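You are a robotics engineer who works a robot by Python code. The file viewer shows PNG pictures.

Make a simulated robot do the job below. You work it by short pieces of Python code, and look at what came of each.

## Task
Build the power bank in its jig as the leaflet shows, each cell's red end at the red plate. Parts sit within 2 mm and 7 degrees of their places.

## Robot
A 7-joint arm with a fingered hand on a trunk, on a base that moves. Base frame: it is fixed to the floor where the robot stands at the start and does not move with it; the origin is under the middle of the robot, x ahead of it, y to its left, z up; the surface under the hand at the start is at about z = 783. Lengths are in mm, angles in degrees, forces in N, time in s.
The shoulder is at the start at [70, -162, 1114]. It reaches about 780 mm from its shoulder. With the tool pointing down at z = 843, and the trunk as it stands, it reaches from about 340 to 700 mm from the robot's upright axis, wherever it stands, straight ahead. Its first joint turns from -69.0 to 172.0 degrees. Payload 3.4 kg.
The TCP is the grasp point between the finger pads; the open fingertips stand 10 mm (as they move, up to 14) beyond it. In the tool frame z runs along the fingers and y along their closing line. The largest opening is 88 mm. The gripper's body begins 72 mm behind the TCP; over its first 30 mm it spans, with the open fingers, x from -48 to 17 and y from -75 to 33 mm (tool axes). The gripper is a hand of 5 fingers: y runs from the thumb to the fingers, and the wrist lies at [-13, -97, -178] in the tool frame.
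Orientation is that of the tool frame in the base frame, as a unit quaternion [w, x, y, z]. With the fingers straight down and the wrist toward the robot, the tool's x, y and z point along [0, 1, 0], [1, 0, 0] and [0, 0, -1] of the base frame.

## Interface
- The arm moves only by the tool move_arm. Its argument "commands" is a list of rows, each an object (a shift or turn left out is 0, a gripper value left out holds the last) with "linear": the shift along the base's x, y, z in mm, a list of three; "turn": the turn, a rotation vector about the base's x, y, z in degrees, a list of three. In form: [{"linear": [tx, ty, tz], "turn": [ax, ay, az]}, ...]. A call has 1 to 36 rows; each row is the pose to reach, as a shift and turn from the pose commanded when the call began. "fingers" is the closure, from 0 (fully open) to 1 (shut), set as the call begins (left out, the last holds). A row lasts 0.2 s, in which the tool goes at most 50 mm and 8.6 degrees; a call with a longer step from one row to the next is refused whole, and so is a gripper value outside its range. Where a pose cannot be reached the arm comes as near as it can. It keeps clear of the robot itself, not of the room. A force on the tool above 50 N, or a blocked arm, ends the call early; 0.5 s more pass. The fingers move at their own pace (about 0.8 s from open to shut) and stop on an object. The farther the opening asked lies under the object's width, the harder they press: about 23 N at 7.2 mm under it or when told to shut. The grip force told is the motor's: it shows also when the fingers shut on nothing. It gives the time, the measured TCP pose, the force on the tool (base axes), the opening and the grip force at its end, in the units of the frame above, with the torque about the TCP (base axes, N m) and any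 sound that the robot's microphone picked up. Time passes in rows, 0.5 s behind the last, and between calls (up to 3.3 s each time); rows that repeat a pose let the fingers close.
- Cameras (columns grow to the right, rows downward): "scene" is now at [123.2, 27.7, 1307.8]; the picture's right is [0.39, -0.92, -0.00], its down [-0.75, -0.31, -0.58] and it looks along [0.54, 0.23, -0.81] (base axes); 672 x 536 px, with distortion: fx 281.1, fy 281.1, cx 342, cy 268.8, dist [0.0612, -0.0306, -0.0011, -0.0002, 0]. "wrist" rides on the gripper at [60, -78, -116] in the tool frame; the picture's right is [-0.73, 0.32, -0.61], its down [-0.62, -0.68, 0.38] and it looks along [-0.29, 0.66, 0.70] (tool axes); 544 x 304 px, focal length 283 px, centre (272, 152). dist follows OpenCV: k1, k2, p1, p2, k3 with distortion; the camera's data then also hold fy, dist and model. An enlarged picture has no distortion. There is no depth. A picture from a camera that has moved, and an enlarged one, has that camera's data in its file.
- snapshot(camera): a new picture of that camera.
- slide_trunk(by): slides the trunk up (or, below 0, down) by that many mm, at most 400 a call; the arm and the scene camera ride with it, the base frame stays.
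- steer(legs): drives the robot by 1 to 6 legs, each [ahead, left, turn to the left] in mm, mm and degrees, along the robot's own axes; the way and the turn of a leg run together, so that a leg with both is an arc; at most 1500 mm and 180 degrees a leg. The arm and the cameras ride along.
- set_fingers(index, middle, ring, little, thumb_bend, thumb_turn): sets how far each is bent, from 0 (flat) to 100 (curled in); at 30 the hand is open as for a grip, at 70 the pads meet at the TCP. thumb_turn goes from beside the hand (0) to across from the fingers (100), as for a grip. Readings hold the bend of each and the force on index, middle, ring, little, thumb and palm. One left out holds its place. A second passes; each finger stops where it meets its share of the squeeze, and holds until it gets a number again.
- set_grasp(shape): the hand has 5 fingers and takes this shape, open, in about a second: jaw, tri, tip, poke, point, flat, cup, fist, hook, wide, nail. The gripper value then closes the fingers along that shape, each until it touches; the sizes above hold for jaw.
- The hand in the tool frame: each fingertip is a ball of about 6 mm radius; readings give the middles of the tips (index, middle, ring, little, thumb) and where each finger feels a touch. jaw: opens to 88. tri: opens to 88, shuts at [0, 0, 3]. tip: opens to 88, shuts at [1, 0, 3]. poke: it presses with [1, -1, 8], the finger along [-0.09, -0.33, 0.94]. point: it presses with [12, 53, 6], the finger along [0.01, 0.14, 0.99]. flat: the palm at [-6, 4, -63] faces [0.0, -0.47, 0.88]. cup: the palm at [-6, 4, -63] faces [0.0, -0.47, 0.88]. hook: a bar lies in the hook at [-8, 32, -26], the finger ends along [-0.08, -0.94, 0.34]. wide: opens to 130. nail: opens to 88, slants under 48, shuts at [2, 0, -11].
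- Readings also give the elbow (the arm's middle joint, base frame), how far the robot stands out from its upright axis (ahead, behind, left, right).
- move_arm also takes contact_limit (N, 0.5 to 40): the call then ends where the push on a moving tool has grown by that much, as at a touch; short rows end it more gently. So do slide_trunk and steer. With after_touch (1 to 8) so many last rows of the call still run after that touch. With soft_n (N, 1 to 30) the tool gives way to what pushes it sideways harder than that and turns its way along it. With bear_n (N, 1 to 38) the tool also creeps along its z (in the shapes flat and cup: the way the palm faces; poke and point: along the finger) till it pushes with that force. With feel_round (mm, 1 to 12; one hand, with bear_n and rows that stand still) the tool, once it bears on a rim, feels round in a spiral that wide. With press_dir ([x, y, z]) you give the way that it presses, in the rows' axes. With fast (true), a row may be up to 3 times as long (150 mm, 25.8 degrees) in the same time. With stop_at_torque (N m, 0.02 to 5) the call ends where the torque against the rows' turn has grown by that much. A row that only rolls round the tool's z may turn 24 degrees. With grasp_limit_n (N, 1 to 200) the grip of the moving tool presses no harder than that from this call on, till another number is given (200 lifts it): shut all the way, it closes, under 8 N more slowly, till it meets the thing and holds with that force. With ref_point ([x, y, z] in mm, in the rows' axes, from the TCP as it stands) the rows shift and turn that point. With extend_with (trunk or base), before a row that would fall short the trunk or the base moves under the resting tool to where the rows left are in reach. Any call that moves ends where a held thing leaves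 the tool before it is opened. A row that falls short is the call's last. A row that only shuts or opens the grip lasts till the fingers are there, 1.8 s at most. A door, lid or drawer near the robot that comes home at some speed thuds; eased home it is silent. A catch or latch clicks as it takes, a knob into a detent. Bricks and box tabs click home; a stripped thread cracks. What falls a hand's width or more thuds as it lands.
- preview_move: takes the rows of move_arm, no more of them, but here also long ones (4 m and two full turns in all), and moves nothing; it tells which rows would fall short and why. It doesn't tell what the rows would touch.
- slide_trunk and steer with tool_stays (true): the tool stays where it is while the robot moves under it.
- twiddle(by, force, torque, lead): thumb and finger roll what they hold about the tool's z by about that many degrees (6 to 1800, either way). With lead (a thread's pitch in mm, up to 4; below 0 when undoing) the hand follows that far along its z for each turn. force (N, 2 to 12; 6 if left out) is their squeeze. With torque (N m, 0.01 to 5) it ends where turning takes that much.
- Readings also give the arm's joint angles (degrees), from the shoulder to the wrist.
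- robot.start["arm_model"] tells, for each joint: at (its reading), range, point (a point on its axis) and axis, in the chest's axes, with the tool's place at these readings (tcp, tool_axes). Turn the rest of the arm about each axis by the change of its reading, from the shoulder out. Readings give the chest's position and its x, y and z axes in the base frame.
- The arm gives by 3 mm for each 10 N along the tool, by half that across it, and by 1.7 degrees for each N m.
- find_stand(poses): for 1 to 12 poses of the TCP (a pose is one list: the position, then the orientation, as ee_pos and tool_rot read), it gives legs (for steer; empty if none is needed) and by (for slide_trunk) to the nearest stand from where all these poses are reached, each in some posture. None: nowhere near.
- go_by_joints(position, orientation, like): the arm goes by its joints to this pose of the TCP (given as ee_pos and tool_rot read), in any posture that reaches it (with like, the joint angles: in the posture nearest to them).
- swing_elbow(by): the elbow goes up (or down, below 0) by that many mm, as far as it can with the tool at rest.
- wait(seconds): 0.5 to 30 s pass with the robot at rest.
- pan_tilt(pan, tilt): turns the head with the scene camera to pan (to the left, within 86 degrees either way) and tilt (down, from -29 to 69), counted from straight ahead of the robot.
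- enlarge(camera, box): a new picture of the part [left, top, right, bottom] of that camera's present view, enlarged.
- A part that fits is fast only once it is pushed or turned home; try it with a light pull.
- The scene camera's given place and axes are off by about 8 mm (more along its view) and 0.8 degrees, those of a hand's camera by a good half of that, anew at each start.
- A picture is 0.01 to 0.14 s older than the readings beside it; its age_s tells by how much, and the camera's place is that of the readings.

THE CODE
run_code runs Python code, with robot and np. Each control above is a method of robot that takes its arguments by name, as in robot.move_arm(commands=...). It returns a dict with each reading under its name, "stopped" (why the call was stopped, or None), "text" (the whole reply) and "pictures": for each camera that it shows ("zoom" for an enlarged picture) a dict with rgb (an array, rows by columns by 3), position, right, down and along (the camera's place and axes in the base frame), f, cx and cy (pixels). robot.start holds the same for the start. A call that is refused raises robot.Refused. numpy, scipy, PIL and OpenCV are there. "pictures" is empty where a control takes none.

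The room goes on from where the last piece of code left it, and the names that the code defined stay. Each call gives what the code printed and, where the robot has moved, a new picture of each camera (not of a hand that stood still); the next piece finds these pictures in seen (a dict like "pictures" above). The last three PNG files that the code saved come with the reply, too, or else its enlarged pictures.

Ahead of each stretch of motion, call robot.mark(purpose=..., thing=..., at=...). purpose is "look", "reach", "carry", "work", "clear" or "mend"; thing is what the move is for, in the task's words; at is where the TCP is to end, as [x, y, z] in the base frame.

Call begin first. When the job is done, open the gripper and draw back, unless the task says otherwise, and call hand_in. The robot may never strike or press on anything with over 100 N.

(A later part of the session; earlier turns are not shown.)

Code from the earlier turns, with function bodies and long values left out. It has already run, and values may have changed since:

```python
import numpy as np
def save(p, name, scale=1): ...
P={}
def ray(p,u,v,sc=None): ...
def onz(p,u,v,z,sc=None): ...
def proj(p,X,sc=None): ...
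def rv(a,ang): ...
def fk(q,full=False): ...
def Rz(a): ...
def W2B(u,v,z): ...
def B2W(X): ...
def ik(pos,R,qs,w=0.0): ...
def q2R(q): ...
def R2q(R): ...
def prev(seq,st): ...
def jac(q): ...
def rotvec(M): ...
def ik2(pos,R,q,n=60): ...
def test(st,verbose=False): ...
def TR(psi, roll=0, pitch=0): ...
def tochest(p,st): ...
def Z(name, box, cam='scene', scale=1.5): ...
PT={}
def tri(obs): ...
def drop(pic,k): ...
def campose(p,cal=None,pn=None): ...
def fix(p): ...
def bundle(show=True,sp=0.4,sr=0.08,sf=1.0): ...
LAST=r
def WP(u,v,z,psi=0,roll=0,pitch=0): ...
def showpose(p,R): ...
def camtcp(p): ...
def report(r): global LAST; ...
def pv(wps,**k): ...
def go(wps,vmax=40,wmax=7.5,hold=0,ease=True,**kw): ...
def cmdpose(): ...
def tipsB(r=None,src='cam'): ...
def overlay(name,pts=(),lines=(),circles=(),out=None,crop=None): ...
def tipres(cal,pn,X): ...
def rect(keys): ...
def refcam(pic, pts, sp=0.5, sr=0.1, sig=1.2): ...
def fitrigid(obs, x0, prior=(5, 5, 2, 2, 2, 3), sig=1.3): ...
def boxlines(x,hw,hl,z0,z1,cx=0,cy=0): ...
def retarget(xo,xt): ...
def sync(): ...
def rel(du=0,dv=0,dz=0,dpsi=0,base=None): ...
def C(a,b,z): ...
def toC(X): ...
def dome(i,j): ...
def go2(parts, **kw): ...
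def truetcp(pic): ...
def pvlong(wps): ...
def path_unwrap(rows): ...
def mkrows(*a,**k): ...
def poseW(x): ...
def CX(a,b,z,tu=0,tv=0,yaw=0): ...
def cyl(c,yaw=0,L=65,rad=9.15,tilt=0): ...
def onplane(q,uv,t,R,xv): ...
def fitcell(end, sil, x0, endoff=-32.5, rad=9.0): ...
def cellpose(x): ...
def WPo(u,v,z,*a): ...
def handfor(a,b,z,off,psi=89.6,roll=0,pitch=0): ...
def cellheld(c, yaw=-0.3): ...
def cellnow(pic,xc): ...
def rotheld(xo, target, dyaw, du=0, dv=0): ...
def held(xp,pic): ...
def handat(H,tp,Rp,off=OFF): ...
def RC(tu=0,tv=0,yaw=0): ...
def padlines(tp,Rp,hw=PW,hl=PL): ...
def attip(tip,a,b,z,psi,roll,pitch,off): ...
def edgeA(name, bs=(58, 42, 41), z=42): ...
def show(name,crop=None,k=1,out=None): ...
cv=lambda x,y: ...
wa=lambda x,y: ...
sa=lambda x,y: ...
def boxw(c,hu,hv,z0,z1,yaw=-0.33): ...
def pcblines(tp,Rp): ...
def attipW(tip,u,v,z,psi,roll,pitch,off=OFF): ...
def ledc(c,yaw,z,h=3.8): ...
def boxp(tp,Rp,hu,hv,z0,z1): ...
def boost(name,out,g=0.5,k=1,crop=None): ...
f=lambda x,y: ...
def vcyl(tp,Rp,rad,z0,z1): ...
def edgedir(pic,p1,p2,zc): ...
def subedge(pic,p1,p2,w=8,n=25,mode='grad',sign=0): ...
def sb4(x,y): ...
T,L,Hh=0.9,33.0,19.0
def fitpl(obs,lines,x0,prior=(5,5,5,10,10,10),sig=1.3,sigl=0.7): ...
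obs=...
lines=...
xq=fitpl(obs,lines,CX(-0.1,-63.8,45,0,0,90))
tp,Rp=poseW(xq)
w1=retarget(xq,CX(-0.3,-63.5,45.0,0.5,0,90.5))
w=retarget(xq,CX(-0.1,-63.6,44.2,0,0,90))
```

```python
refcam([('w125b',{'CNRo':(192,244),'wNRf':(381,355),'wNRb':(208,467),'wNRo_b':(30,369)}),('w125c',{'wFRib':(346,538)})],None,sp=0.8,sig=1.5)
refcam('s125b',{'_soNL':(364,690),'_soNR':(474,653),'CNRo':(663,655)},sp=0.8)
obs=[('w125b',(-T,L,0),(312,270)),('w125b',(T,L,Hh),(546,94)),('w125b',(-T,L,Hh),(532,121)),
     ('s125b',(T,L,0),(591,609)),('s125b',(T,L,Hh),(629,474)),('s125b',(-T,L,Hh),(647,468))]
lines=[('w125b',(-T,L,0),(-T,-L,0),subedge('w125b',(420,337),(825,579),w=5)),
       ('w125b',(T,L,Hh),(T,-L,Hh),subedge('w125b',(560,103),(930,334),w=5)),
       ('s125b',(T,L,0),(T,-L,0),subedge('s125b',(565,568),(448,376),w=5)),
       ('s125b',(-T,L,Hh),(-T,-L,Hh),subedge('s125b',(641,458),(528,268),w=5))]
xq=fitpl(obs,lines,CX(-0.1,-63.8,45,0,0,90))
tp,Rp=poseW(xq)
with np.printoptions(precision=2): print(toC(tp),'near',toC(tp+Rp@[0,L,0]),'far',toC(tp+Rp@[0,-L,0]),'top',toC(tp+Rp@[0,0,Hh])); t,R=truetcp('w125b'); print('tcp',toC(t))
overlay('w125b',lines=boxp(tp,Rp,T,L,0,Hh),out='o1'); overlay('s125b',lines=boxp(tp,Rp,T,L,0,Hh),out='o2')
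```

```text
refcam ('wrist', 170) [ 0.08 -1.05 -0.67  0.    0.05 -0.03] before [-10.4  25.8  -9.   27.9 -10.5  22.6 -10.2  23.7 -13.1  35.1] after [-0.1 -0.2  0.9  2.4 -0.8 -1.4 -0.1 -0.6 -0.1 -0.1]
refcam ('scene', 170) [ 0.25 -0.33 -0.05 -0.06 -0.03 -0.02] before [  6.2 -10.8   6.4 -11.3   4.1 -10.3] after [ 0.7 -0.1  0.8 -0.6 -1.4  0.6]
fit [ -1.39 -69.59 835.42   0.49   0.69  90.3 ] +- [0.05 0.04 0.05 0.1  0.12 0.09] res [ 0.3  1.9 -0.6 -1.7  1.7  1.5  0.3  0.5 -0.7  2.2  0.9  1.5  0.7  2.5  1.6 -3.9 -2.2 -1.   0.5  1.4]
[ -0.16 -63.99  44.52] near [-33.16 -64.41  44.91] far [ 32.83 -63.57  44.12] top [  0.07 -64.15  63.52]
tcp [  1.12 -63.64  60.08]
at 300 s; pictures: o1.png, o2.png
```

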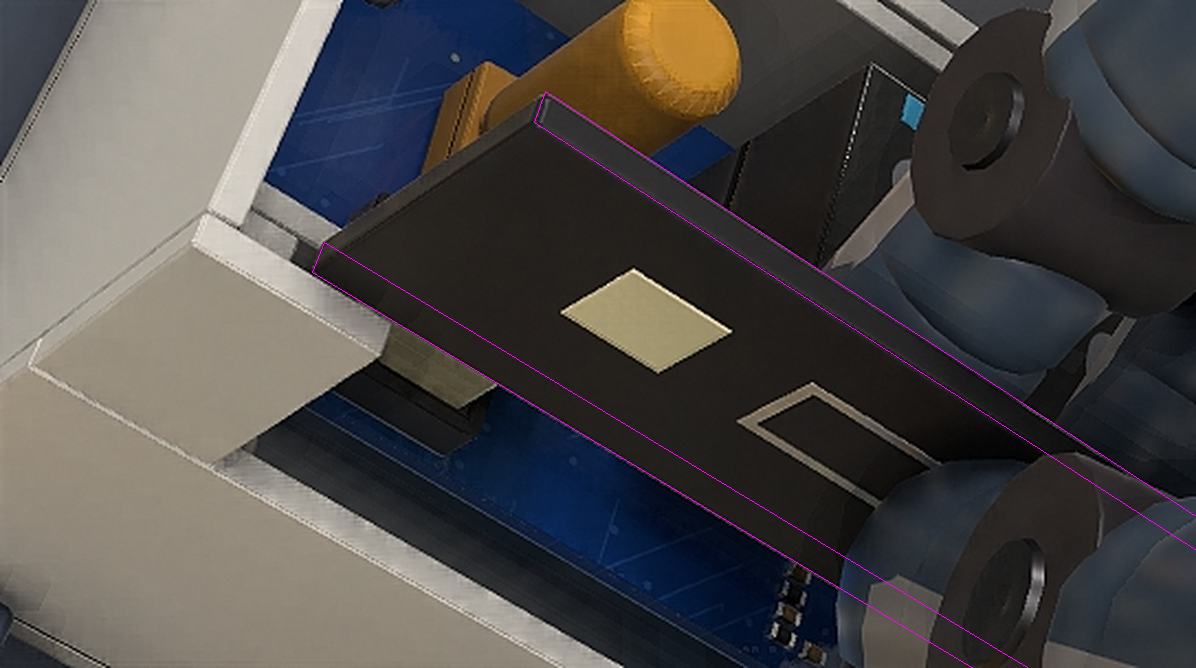

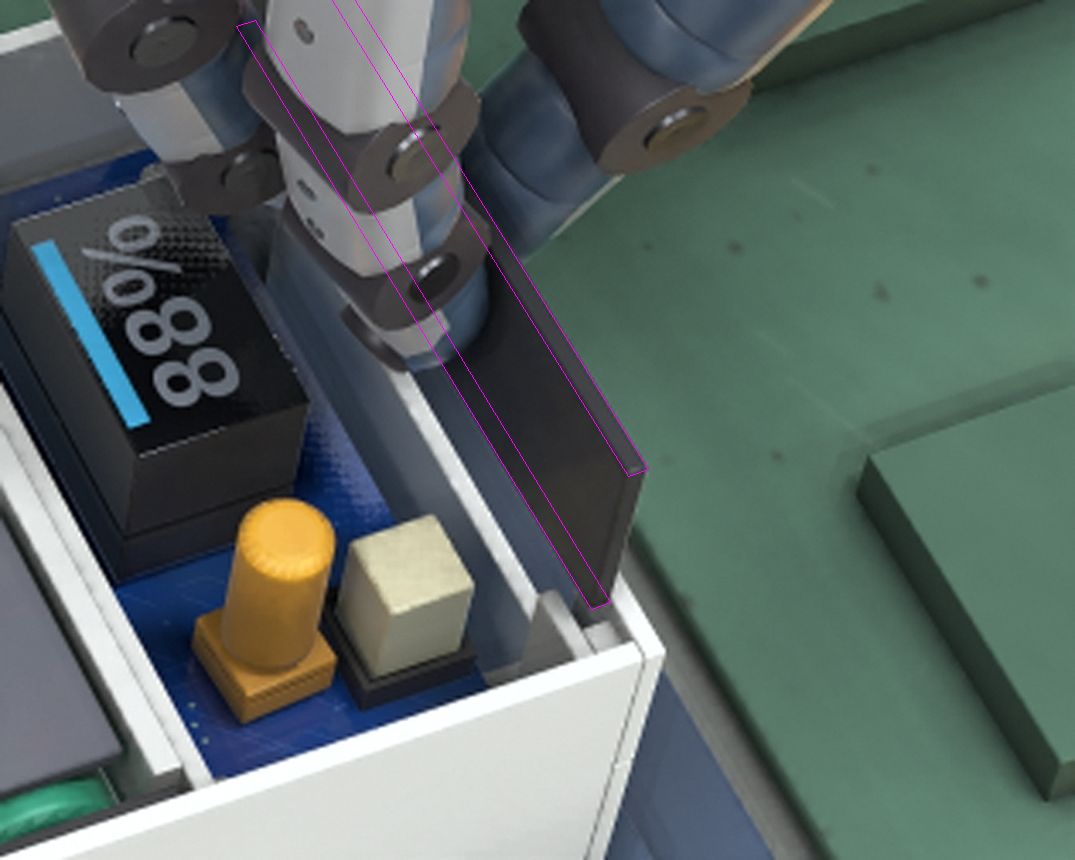

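```python
robot.mark(purpose='carry',thing='port plate',at=[float(x) for x in retarget(xq,CX(-0.1,-63.9,34,0,0,90))[0]])
ws=[retarget(xq,CX(-0.1,b,z,0,0,90)) for b,z in [(-63.5,44.4),(-63.5,43.6),(-64.0,43.1),(-64.0,41)]]
r=go2([(ws,dict(vmax=0.7,wmax=0.8,ease=False)),([retarget(xq,CX(-0.1,-63.85,34,0,0,90))],dict(vmax=1.8,wmax=1,ease=False,hold=1))],contact_limit=2.5)
print(LAST['ft_torque'])
Z('w126b',[185,172,275,236],'wrist',2.2)
Z('s126b',[382,250,400,272],'scene',1.6)
```

```text
t 302.5 stopped: stopped in row 12: the force on the tool changed by as much as was asked; the commanded pose now lies on the row's line, as far along as the tool got
 cmd  [  0.2 -66.8 839.3  83.6  -1.9  -6.8]
 read [ -0.2 -66.8 842.2  83.3  -1.7  -6.7]
 cam  [  1.5 -67.4 842.1  83.3  -1.8  -7. ]
 F(work) [ 1.  -0.2  0.6] gap 0.2 grip 9.1 ff [4.7, 3.3, 0.0, 0.0, 8.5, 0.0] q [78.1, 67.8, -95.5, 103.1, 124.2, -52.6, -73.4] chest z 1112.4
 tips [[7.1, 2.4, 3.0], [-7.0, 5.3, 3.0], [-21.6, -3.8, -54.7], [-30.5, -5.6, -60.0], [0.4, -5.7, 1.3]]
 > touch: [[6.0, -0.2, 3.4], [-8.0, 0.4, 1.7], -, -, [0.9, -2.2, 1.9]]
 > joints allow a turn about the tool's z of: [40.0, -130.0]
 > stopped in row 12: the force on the tool changed by as much as was asked; the commanded pose now lies on the row's line, as far along as the tool got
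sync [  0.2 -66.8 839.3] -> [  0.9 -66.6 842.1]
[0.02, 0.02, 0.01]
at 303 s; pictures: scene, wrist, w126b.png, s126b.png
```

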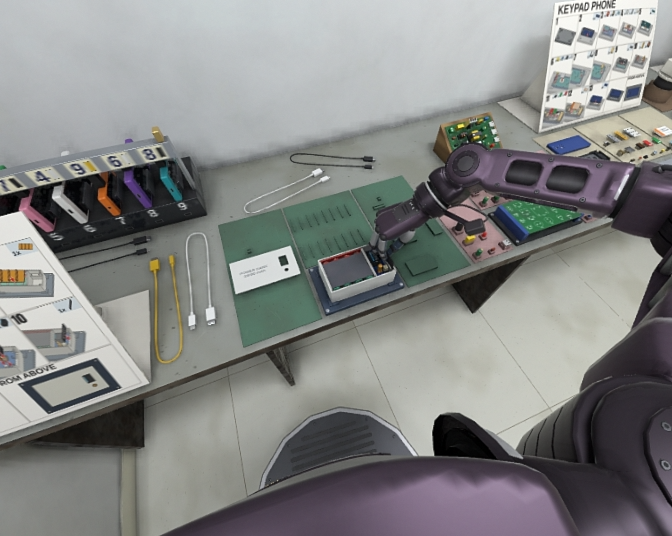

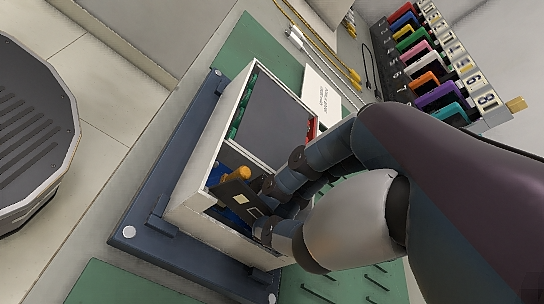

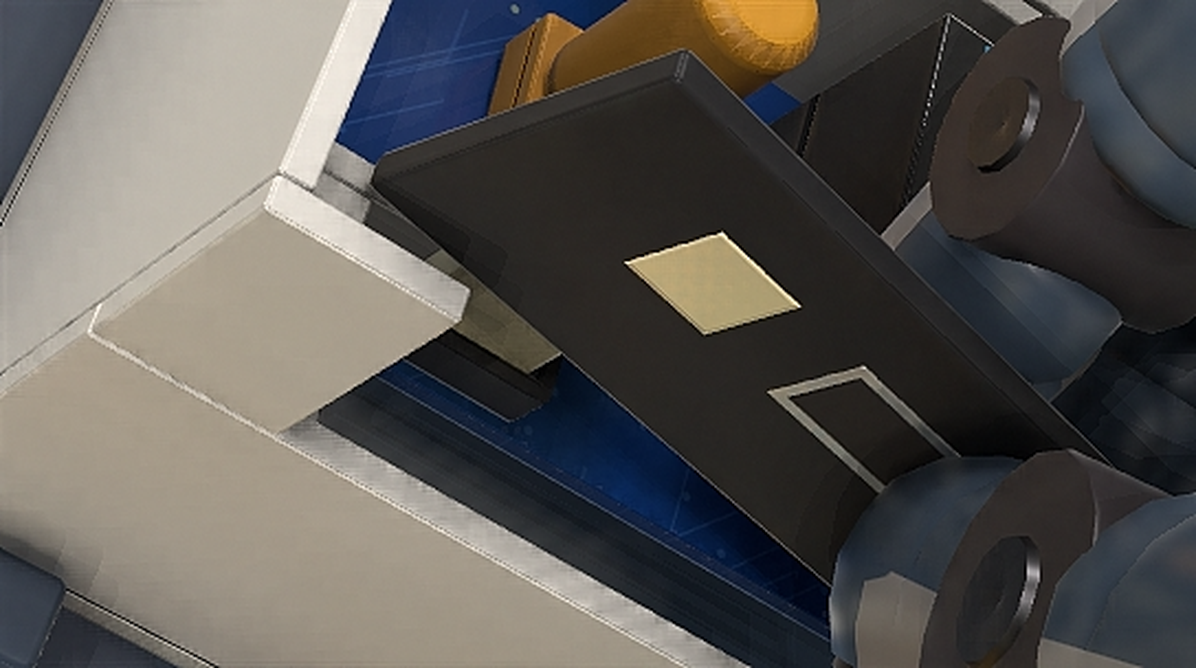

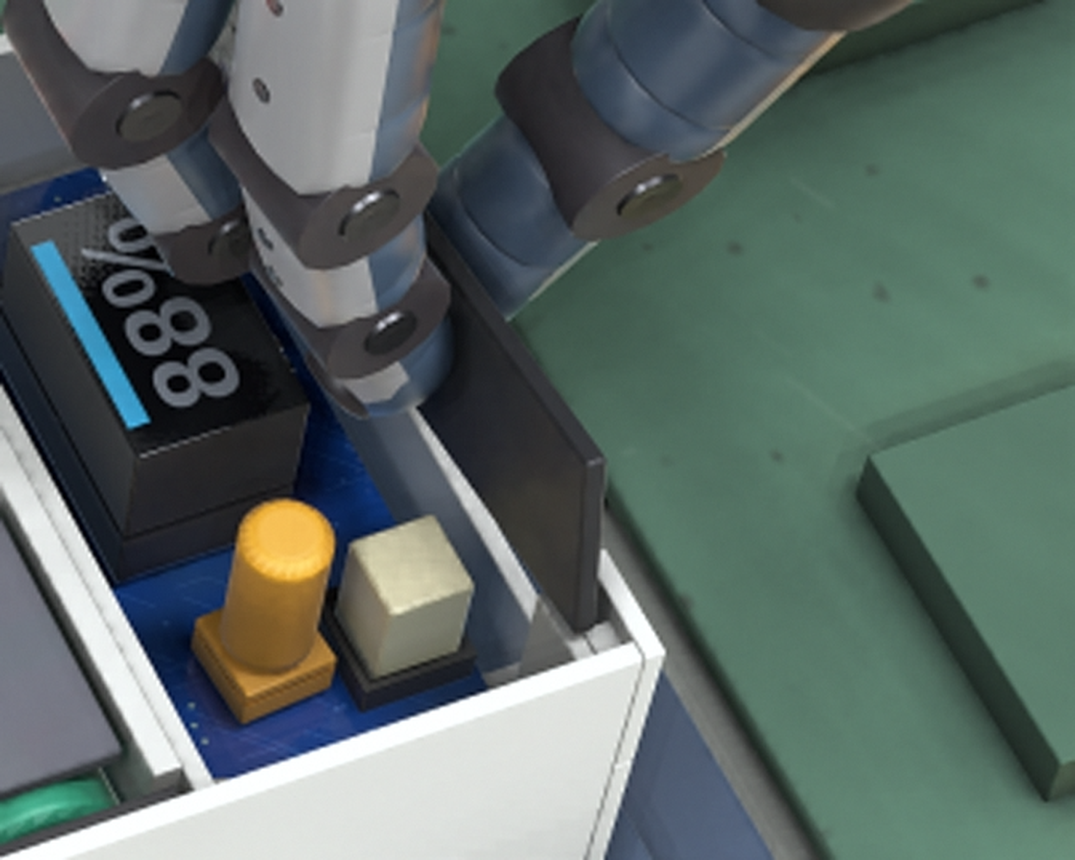

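```python
refcam([('w126b',{'CNRo':(264,208),'wNRf':(461,320),'wNRb':(277,435),'wNRo_b':(88,333)})],None,sp=0.8,sig=1.5)
refcam('s126b',{'_soNL':(364,690),'_soNR':(474,653),'CNRo':(663,655)},sp=0.8)
obs=[('w126b',(-T,L,0),(371,184)),('w126b',(T,L,Hh),(688,49)),('w126b',(-T,L,Hh),(676,81)),('w126b',(T,L,0),(383,156)),
     ('s126b',(T,L,0),(579,634)),('s126b',(T,L,Hh),(588,465)),('s126b',(-T,L,Hh),(606,459))]
lines=[('w126b',(-T,L,0),(-T,-L,0),subedge('w126b',(480,279),(820,578),w=5)),
       ('w126b',(T,L,Hh),(T,-L,Hh),subedge('w126b',(705,66),(1040,389),w=5)),
       ('s126b',(T,L,0),(T,-L,0),subedge('s126b',(530,574),(425,418),w=5)),
       ('s126b',(-T,L,Hh),(-T,-L,Hh),subedge('s126b',(599,448),(512,324),w=5))]
xq=fitpl(obs,lines,CX(-0.1,-63.8,37,0,10,90))
tp,Rp=poseW(xq)
with np.printoptions(precision=2): print(toC(tp),'near',toC(tp+Rp@[0,L,0]),'far',toC(tp+Rp@[0,-L,0]),'top',toC(tp+Rp@[0,0,Hh]),'far top',toC(tp+Rp@[0,-L,Hh])); t,R=truetcp('w126b'); print('tcp',toC(t),[toC(t+R@np.array(LAST['fingertips'][i])) for i in (0,1,4)])
slot=[[C(a,b,42.75) for a,b in [(-37,-60.85),(-29.2,-60.85),(-29.2,-62.4),(-37,-62.4),(-33.6,-62.4),(-33.6,-65.25)]]]
overlay('w126b',lines=boxp(tp,Rp,T,L,0,Hh)+slot,out='o1'); overlay('s126b',lines=boxp(tp,Rp,T,L,0,Hh)+slot,out='o2')
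Z('w126c',[202,176,232,198],'wrist',2.2)
```

```text
refcam ('wrist', 171) [-1.04  0.06  0.25  0.01  0.1  -0.02] before [-22.  -13.1 -19.4  -6.1 -24.2  -9.3 -21.2  -8.4] after [ 0.4 -2.8  1.4  3.  -3.2 -1.1  1.1  0.8]
refcam ('scene', 171) [ 0.25 -0.33 -0.04 -0.06 -0.03 -0.02] before [  6.2 -10.8   6.4 -11.3   4.2 -10.2] after [ 0.6 -0.1  0.8 -0.6 -1.4  0.6]
fit [ -3.65 -68.8  827.95   0.72  12.78  87.77] +- [0.05 0.04 0.04 0.1  0.11 0.1 ] res [ 0.6  0.7 -0.3 -0.3  0.4 -0.8  1.5 -0.9 -3.7  0.5 -0.5  1.7  1.4  1.6  1.5  0.5 -1.2 -1.6 -4.6 -1.3 -2.6  5.6]
[ -2.42 -63.22  37.05] near [-34.59 -62.23  44.36] far [ 29.74 -64.22  29.74] top [  1.78 -63.43  55.58] far top [ 33.95 -64.43  48.27]
tcp [  1.57 -61.99  51.25] [array([ -5.1 , -58.47,  48.36]), array([  9.22, -57.2 ,  49.12]), array([  0.61, -67.42,  49.26])]
at 303 s; pictures: o1.png, o2.png, w126c.png
```

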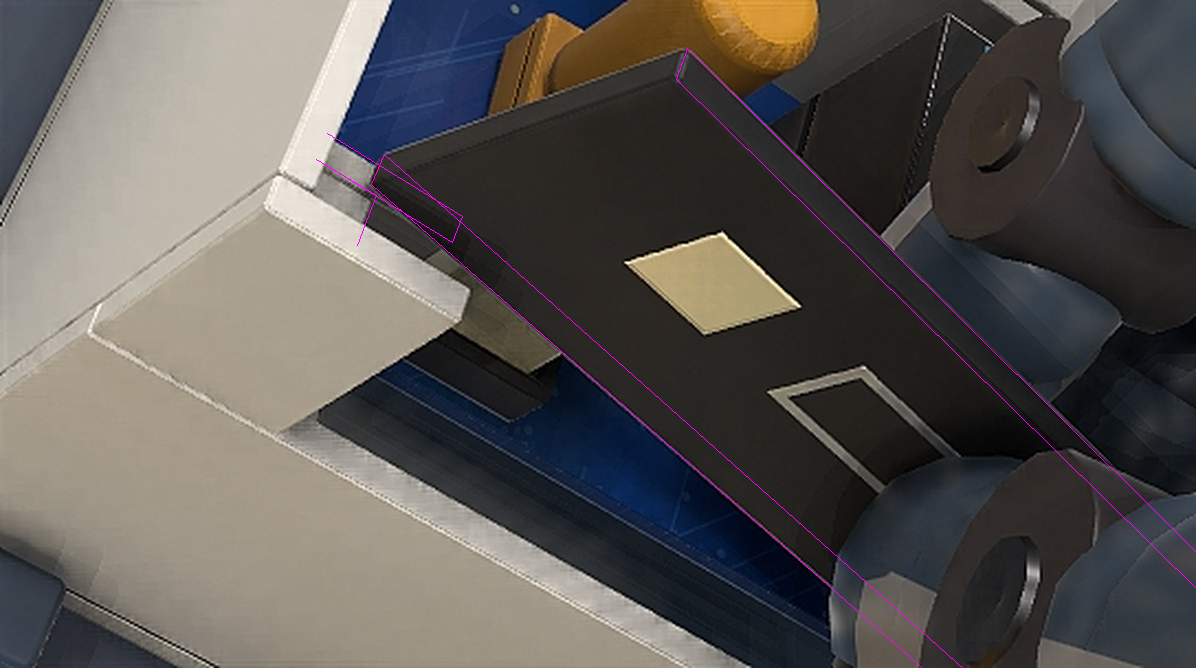

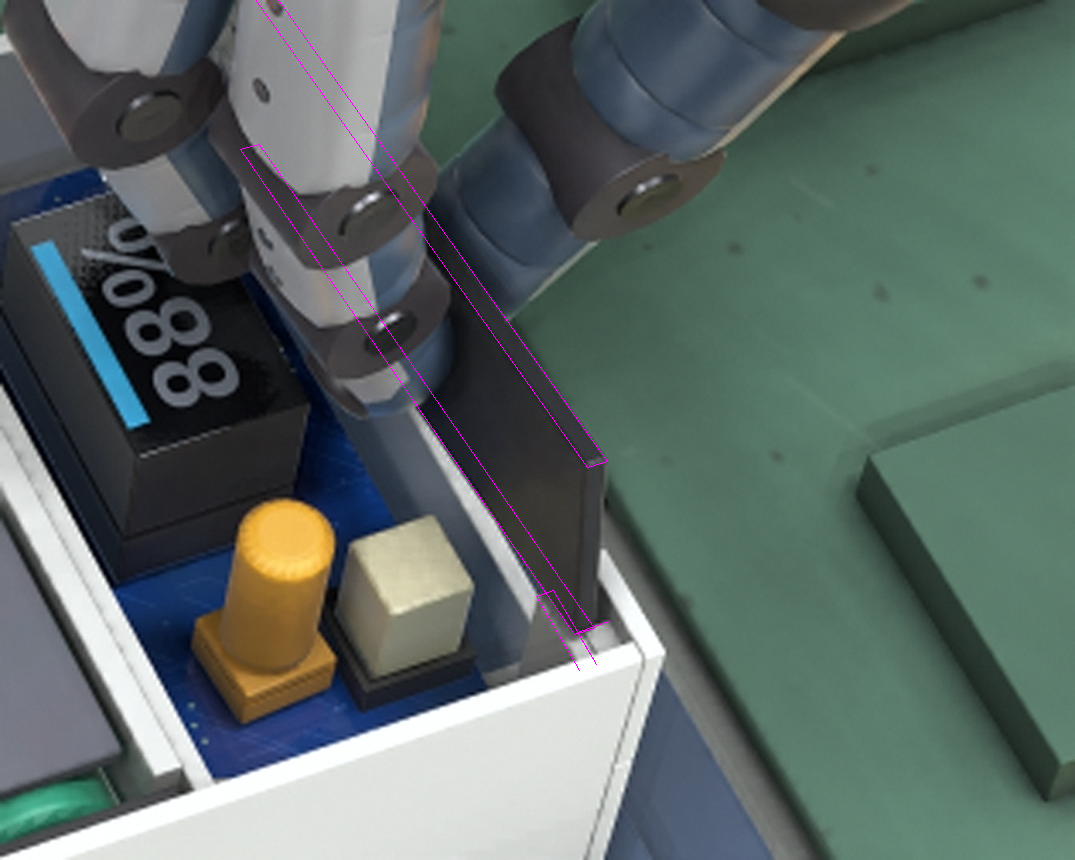

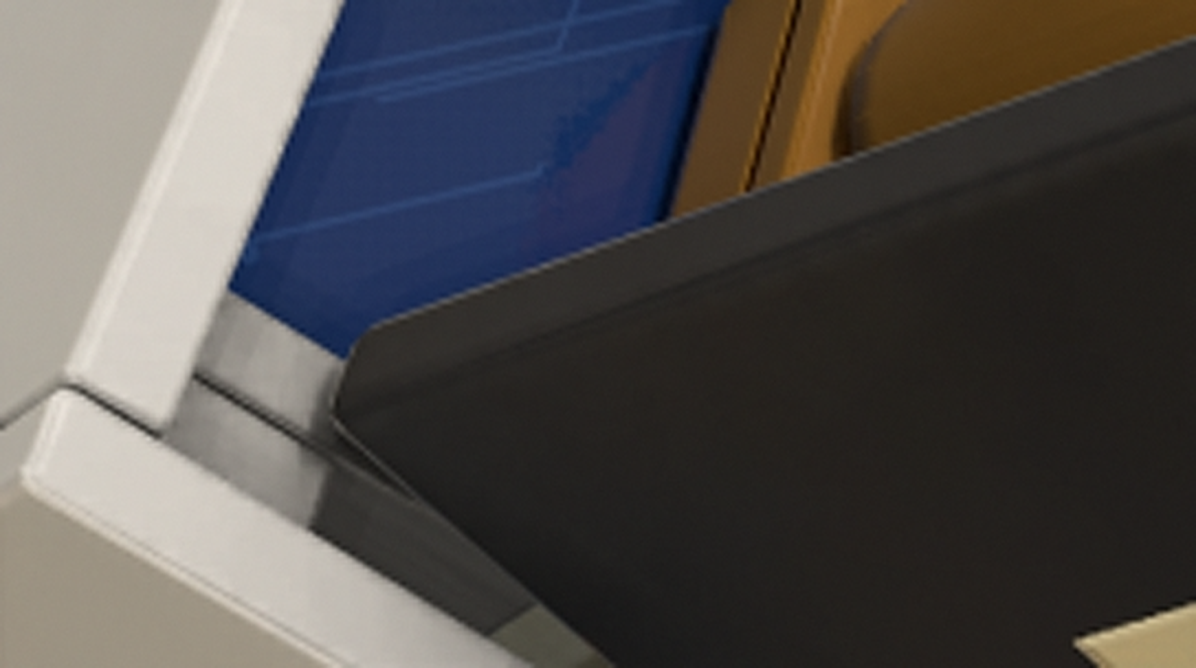

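```python
w0=retarget(xq,CX(-1.3,-63.4,39.4,0.4,8.4,88.8)); w=retarget(xq,CX(-0.2,-64.0,41.2,0,4,90)); print(showpose(*w))
print(robot.preview_move(commands=mkrows([w0,w,retarget(xq,CX(-0.1,-63.9,34,0,0,90))],vmax=3,wmax=3))['text'].split('\n')[0])
robot.mark(purpose='mend',thing='port plate',at=[float(x) for x in w[0]])
r=go2([([w0,w],dict(vmax=1.2,wmax=1.6,ease=False,hold=1))],contact_limit=3.5)
print(LAST['ft_torque'])
Z('w127b',[185,172,275,236],'wrist',2.2)
Z('s127b',[382,250,400,272],'scene',1.6)
```

```text
[  0.9 -67.2 846.8  86.4 -10.7  -7.1]
every row is in reach
t 304.9 stopped: None
 cmd  [  0.9 -67.2 846.8  86.4 -10.7  -7.1]
 read [  1.  -67.  846.8  86.4 -10.6  -7.4]
 cam  [  1.3 -66.2 846.4  86.5 -10.5  -7.4]
 F(work) [ 0.5 -0.4  1.4] gap 0.5 grip 9.3 ff [4.1, 3.6, 0.0, 0.1, 7.8, 0.0] q [76.3, 71.3, -93.9, 107.9, 121.6, -46.9, -78.8] chest z 1112.4
 tips [[7.3, 4.3, 3.6], [-7.2, 3.9, 1.4], [-21.6, -3.8, -54.7], [-30.5, -5.6, -60.0], [1.2, -5.7, 2.3]]
 > touch: [[6.1, 0.2, 3.2], [-7.0, 0.8, 1.9], -, -, [0.8, -2.0, 2.0]]
 > joints allow a turn about the tool's z of: [30.0, -160.0]
[0.01, 0.03, 0.01]
at 305 s; pictures: scene, wrist, w127b.png, s127b.png
```

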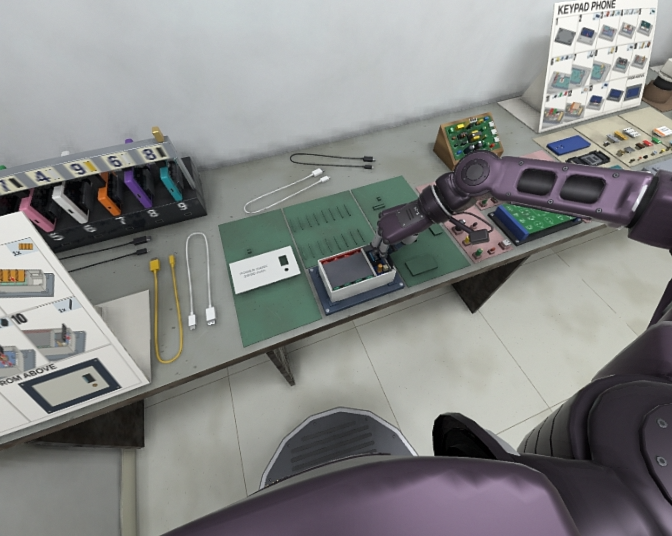

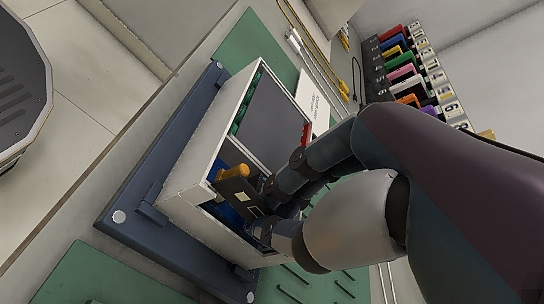

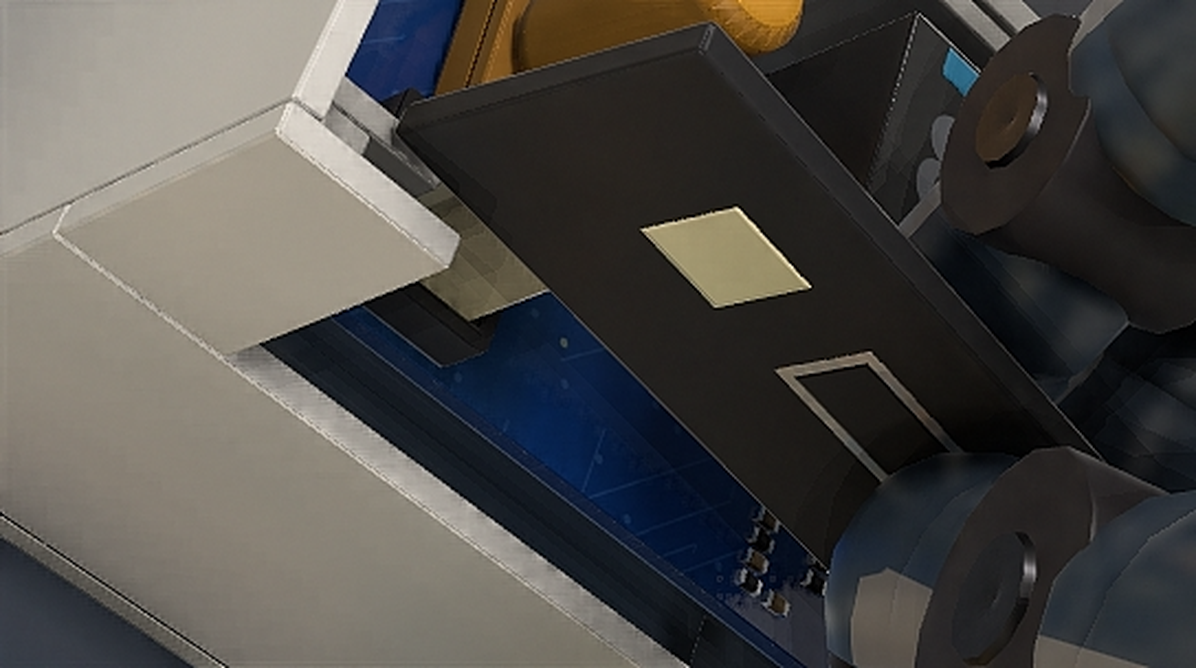

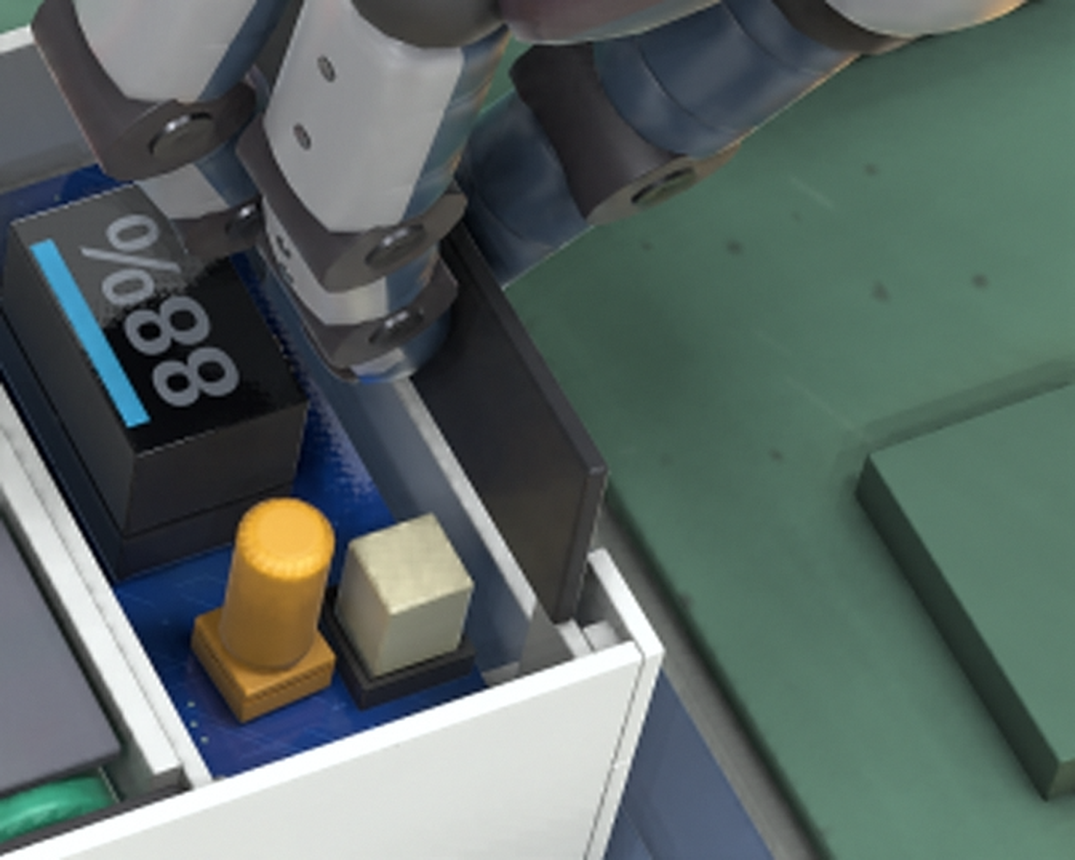

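```python
refcam([('w127b',{'CNRo':(276,133),'wNRf':(450,267),'wNRb':(224,357),'wNRo_b':(53,233)})],None,sp=0.8,sig=1.5)
refcam('s127b',{'_soNL':(363,689),'_soNR':(473,652),'CNRo':(662,654)},sp=0.8)
obs=[('w127b',(-T,L,0),(395,131)),('w127b',(T,L,Hh),(711,21)),('w127b',(-T,L,Hh),(700,51)),('w127b',(T,L,0),(409,104)),
     ('s127b',(T,L,0),(555,625)),('s127b',(T,L,Hh),(589,474)),('s127b',(-T,L,Hh),(608,468))]
lines=[('w127b',(-T,L,0),(-T,-L,0),subedge('w127b',(470,208),(815,562),w=5)),
       ('w127b',(T,L,Hh),(T,-L,Hh),subedge('w127b',(780,91),(1060,411),w=5)),
       ('s127b',(T,L,0),(T,-L,0),subedge('s127b',(525,576),(416,388),w=5)),
       ('s127b',(-T,L,Hh),(-T,-L,Hh),subedge('s127b',(601,457),(505,293),w=5))]
xq=fitpl(obs,lines,CX(-0.1,-63.8,41,0,4,90))
tp,Rp=poseW(xq)
with np.printoptions(precision=2): print(toC(tp),'near',toC(tp+Rp@[0,L,0]),'far',toC(tp+Rp@[0,-L,0]),'top',toC(tp+Rp@[0,0,Hh]),'far top',toC(tp+Rp@[0,-L,Hh])); t,R=truetcp('w127b'); print('tcp',toC(t),[toC(t+R@np.array(LAST['fingertips'][i])) for i in (0,1,4)])
overlay('w127b',lines=boxp(tp,Rp,T,L,0,Hh)+slot,out='o1'); overlay('s127b',lines=boxp(tp,Rp,T,L,0,Hh)+slot,out='o2')
```

```text
refcam ('wrist', 172) [-0.63 -1.25 -0.69 -0.07  0.04 -0.04] before [-29.4  25.1 -26.3  30.6 -28.5  26.2 -27.   29.4] after [-0.6 -3.2  0.6  2.4 -1.8 -1.1  1.6  2.1]
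refcam ('scene', 172) [ 0.26 -0.36 -0.05 -0.07 -0.03 -0.02] before [  7.  -11.3   7.1 -11.7   4.8 -10.8] after [ 0.7 -0.1  0.9 -0.5 -1.5  0.5]
fit [ -1.42 -68.3  831.08   3.14   5.69  87.19] +- [0.05 0.04 0.04 0.1  0.1  0.09] res [-0.3  1.5  2.7 -0.8  0.7 -0.6  0.8  0.1 -0.6  1.2  0.6  1.6  1.6  2.1 -0.   0.9 -0.6 -1.1 -0.8  0.1  0.3  0.4]
[ -0.2  -62.7   40.18] near [-33.   -61.42  43.54] far [ 32.6  -63.99  36.83] top [  1.69 -63.73  59.06] far top [ 34.49 -65.01  55.7 ]
tcp [  2.24 -62.1   54.63] [array([ -4.01, -56.86,  50.34]), array([  9.77, -58.63,  55.07]), array([  1.18, -67.38,  51.43])]
at 305 s; pictures: o1.png, o2.png
```

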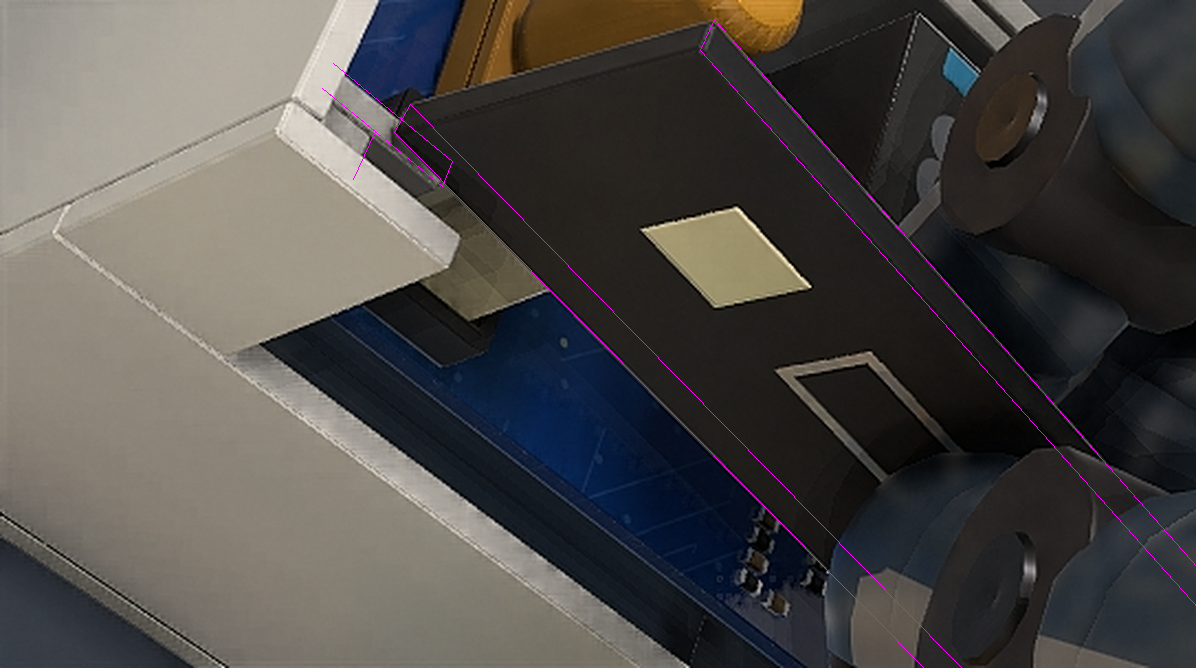

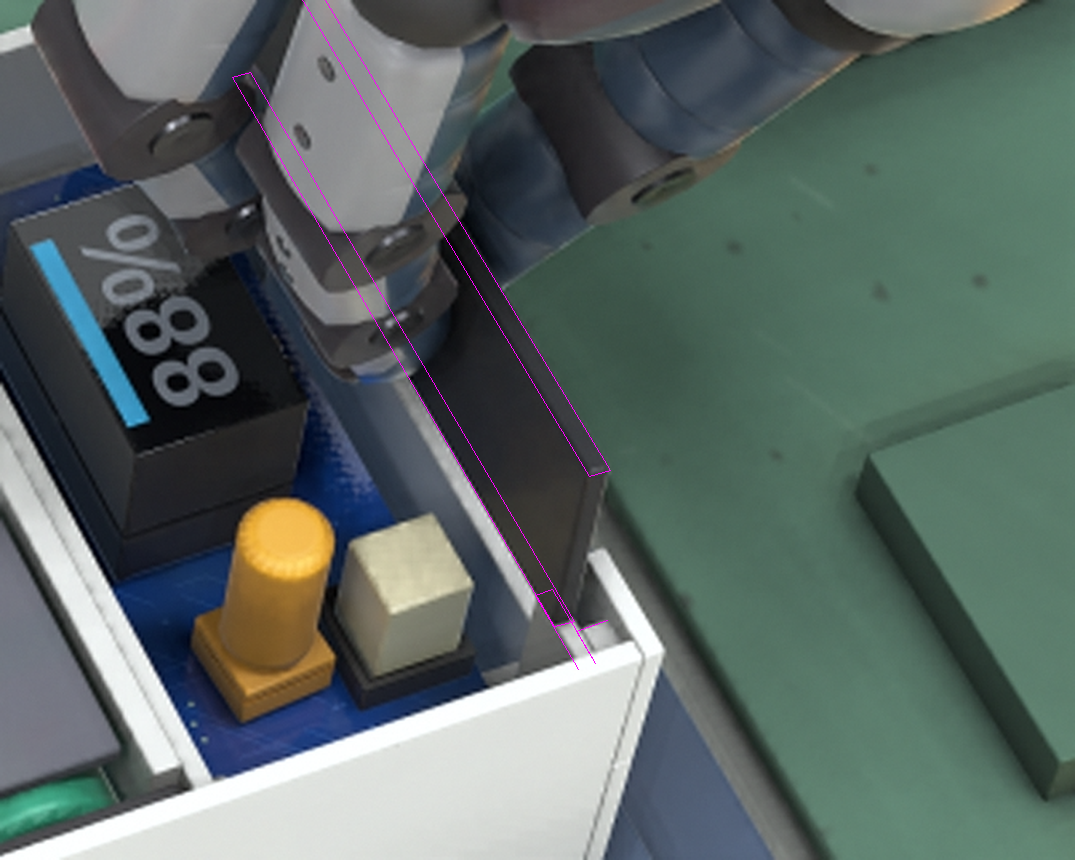

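```python
w=retarget(xq,CX(-0.25,-64.45,41.0,0.3,5,90.8)); print(showpose(*w))
r=go2([([w],dict(vmax=0.7,wmax=1.0,ease=False,hold=1))],contact_limit=3.5)
print(LAST['ft_torque'])
Z('w128b',[185,172,275,236],'wrist',2.2)
Z('s128b',[382,250,400,272],'scene',1.6)
```

```text
[  0.5 -68.1 847.5  89.8 -11.6  -4.6]
t 306.3 stopped: None
 cmd  [  0.5 -68.1 847.5  89.8 -11.6  -4.6]
 read [  0.5 -67.8 846.3  89.1 -11.3  -4.8]
 cam  [  0.5 -68.5 847.   89.2 -11.3  -5. ]
 F(work) [0.9 1.2 1. ] gap 0.0 grip 8.7 ff [4.8, 3.9, 0.1, 0.1, 7.5, 0.0] q [77.3, 70.6, -94.0, 108.3, 119.2, -49.0, -78.7] chest z 1112.4
 tips [[7.4, 5.1, 3.5], [-7.2, 3.9, 1.4], [-21.6, -3.8, -54.7], [-30.5, -5.6, -60.0], [0.1, -5.8, 1.8]]
 > touch: [[6.7, 0.5, 2.6], [-6.5, -0.3, 1.5], -, -, [0.1, -1.0, 2.5]]
 > joints allow a turn about the tool's z of: [30.0, -170.0]
[0.03, 0.06, 0.0]
at 306 s; pictures: scene, wrist, w128b.png, s128b.png
```

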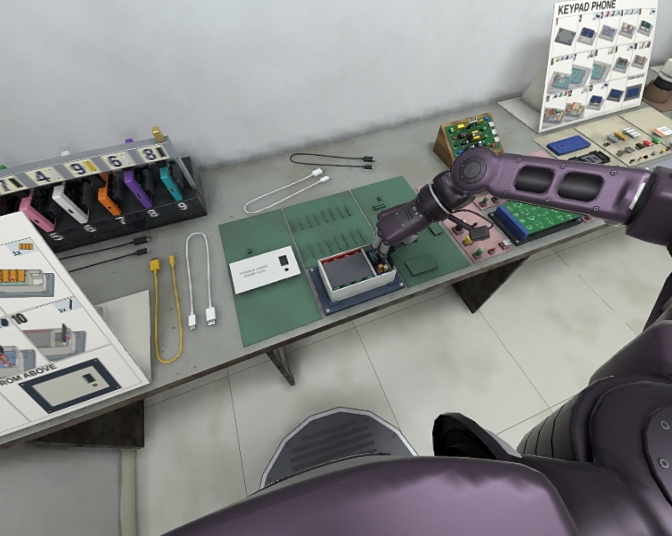

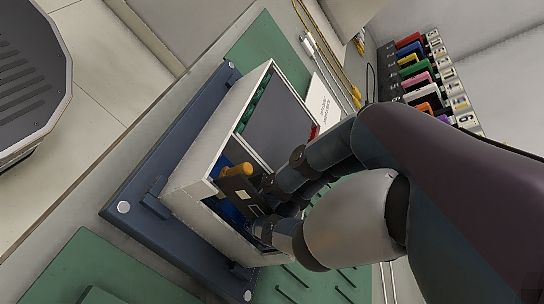

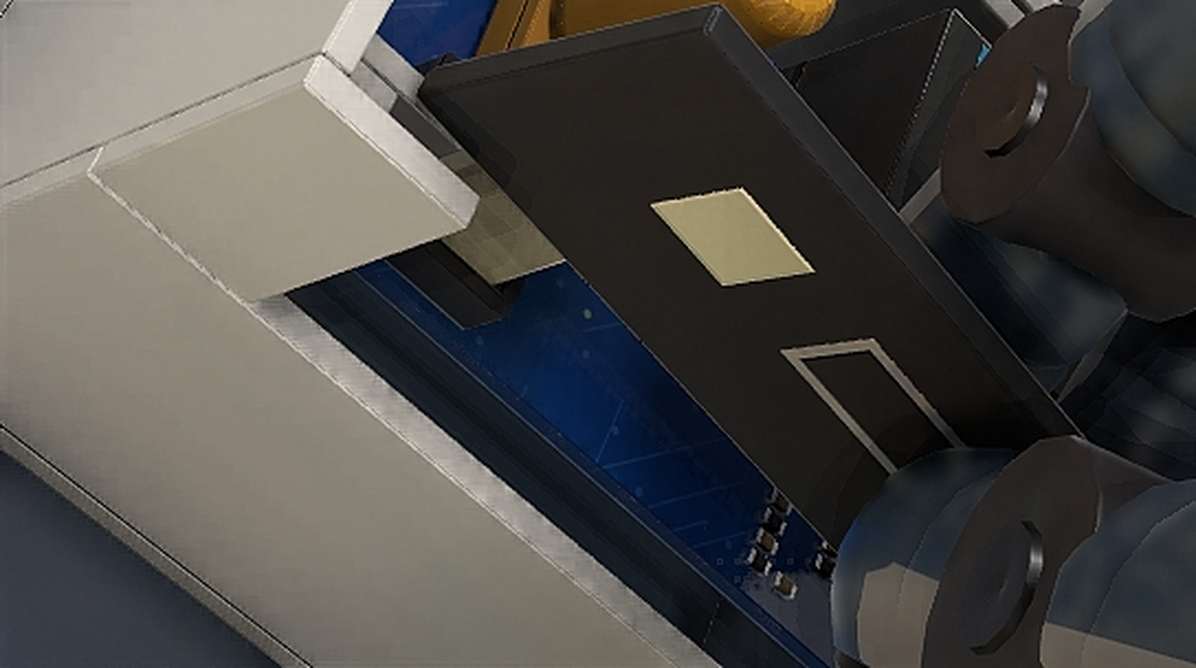

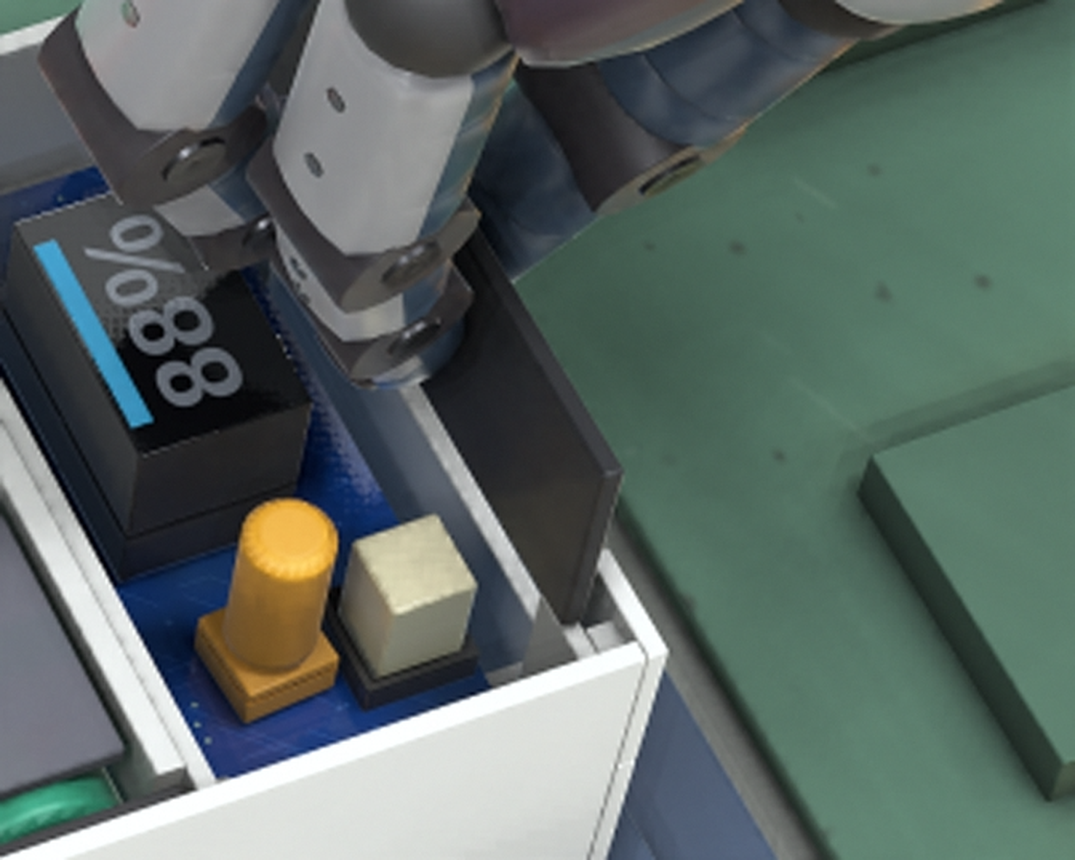

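```python
refcam([('w128b',{'CNRo':(303,85),'wNRf':(470,227),'wNRb':(247,305),'wNRo_b':(88,174)})],None,sp=0.8,sig=1.5)
refcam('s128b',{'_soNL':(367,690),'_soNR':(477,653),'CNRo':(666,655)},sp=0.8)
obs=[('w128b',(-T,L,0),(417,94)),('w128b',(T,L,Hh),(721,3)),('w128b',(-T,L,Hh),(708,33)),('w128b',(T,L,0),(433,69)),
     ('s128b',(T,L,0),(563,627)),('s128b',(T,L,Hh),(604,477)),('s128b',(-T,L,Hh),(623,471))]
lines=[('w128b',(-T,L,0),(-T,-L,0),subedge('w128b',(510,196),(820,538),w=5)),
       ('w128b',(T,L,Hh),(T,-L,Hh),subedge('w128b',(770,61),(1060,414),w=5)),
       ('s128b',(T,L,0),(T,-L,0),subedge('s128b',(532,574),(424,390),w=5)),
       ('s128b',(-T,L,Hh),(-T,-L,Hh),subedge('s128b',(616,459),(517,287),w=5))]
xq=fitpl(obs,lines,CX(-0.1,-63.8,41,0,4,90))
tp,Rp=poseW(xq)
with np.printoptions(precision=2): print(toC(tp),'near',toC(tp+Rp@[0,L,0]),'far',toC(tp+Rp@[0,-L,0]),'top',toC(tp+Rp@[0,0,Hh]),'far top',toC(tp+Rp@[0,-L,Hh])); t,R=truetcp('w128b'); print('tcp',toC(t),[toC(t+R@np.array(LAST['fingertips'][i])) for i in (0,1,4)])
overlay('w128b',lines=boxp(tp,Rp,T,L,0,Hh)+slot,out='o1'); overlay('s128b',lines=boxp(tp,Rp,T,L,0,Hh)+slot,out='o2')
print(LAST['text'].split('\n')[:7])
```

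```text
refcam ('wrist', 173) [-0.28 -0.09 -0.53  0.01  0.04 -0.03] before [-13.1  -0.2 -15.    5.3 -13.6   0.5 -12.4   2.9] after [ 0.9 -2.5 -1.2  3.  -0.6 -1.4  0.8  1. ]
refcam ('scene', 173) [ 0.29 -0.31 -0.04 -0.06 -0.04 -0.02] before [  5.  -11.4   5.1 -11.8   2.8 -10.9] after [ 0.7 -0.1  0.8 -0.5 -1.4  0.6]
fit [ -1.53 -68.39 831.5    4.46   4.84  87.47] +- [0.04 0.04 0.04 0.1  0.11 0.09] res [-0.1  1.5  1.9  0.4 -0.6 -0.2  1.1 -0.5 -0.7  1.   0.3  1.5  1.3  2.2  1.   0.6 -0.3 -1.2 -2.6 -0.3  0.7  1.6]
[ -0.31 -62.8   40.6 ] near [-33.16 -61.7   43.49] far [ 32.54 -63.89  37.71] top [  1.3  -64.26  59.47] far top [ 34.16 -65.35  56.58]
tcp [  1.48 -63.14  55.49] [array([ -5.05, -57.59,  51.08]), array([  8.85, -59.31,  55.87]), array([  1.7 , -68.77,  53.21])]
['time: 306.3', 'ee_pos: [430.2, 77.3, 846.3]', 'tool_rot: [0.103, 0.137, 0.985, 0.028]', 'wrist_force: [1.2, 0.9, 1.0]', 'ft_torque: [0.03, 0.06, 0.0]', 'finger_gap: 0.0', 'gripper_force: 8.7']
at 306 s; pictures: o1.png, o2.png
```

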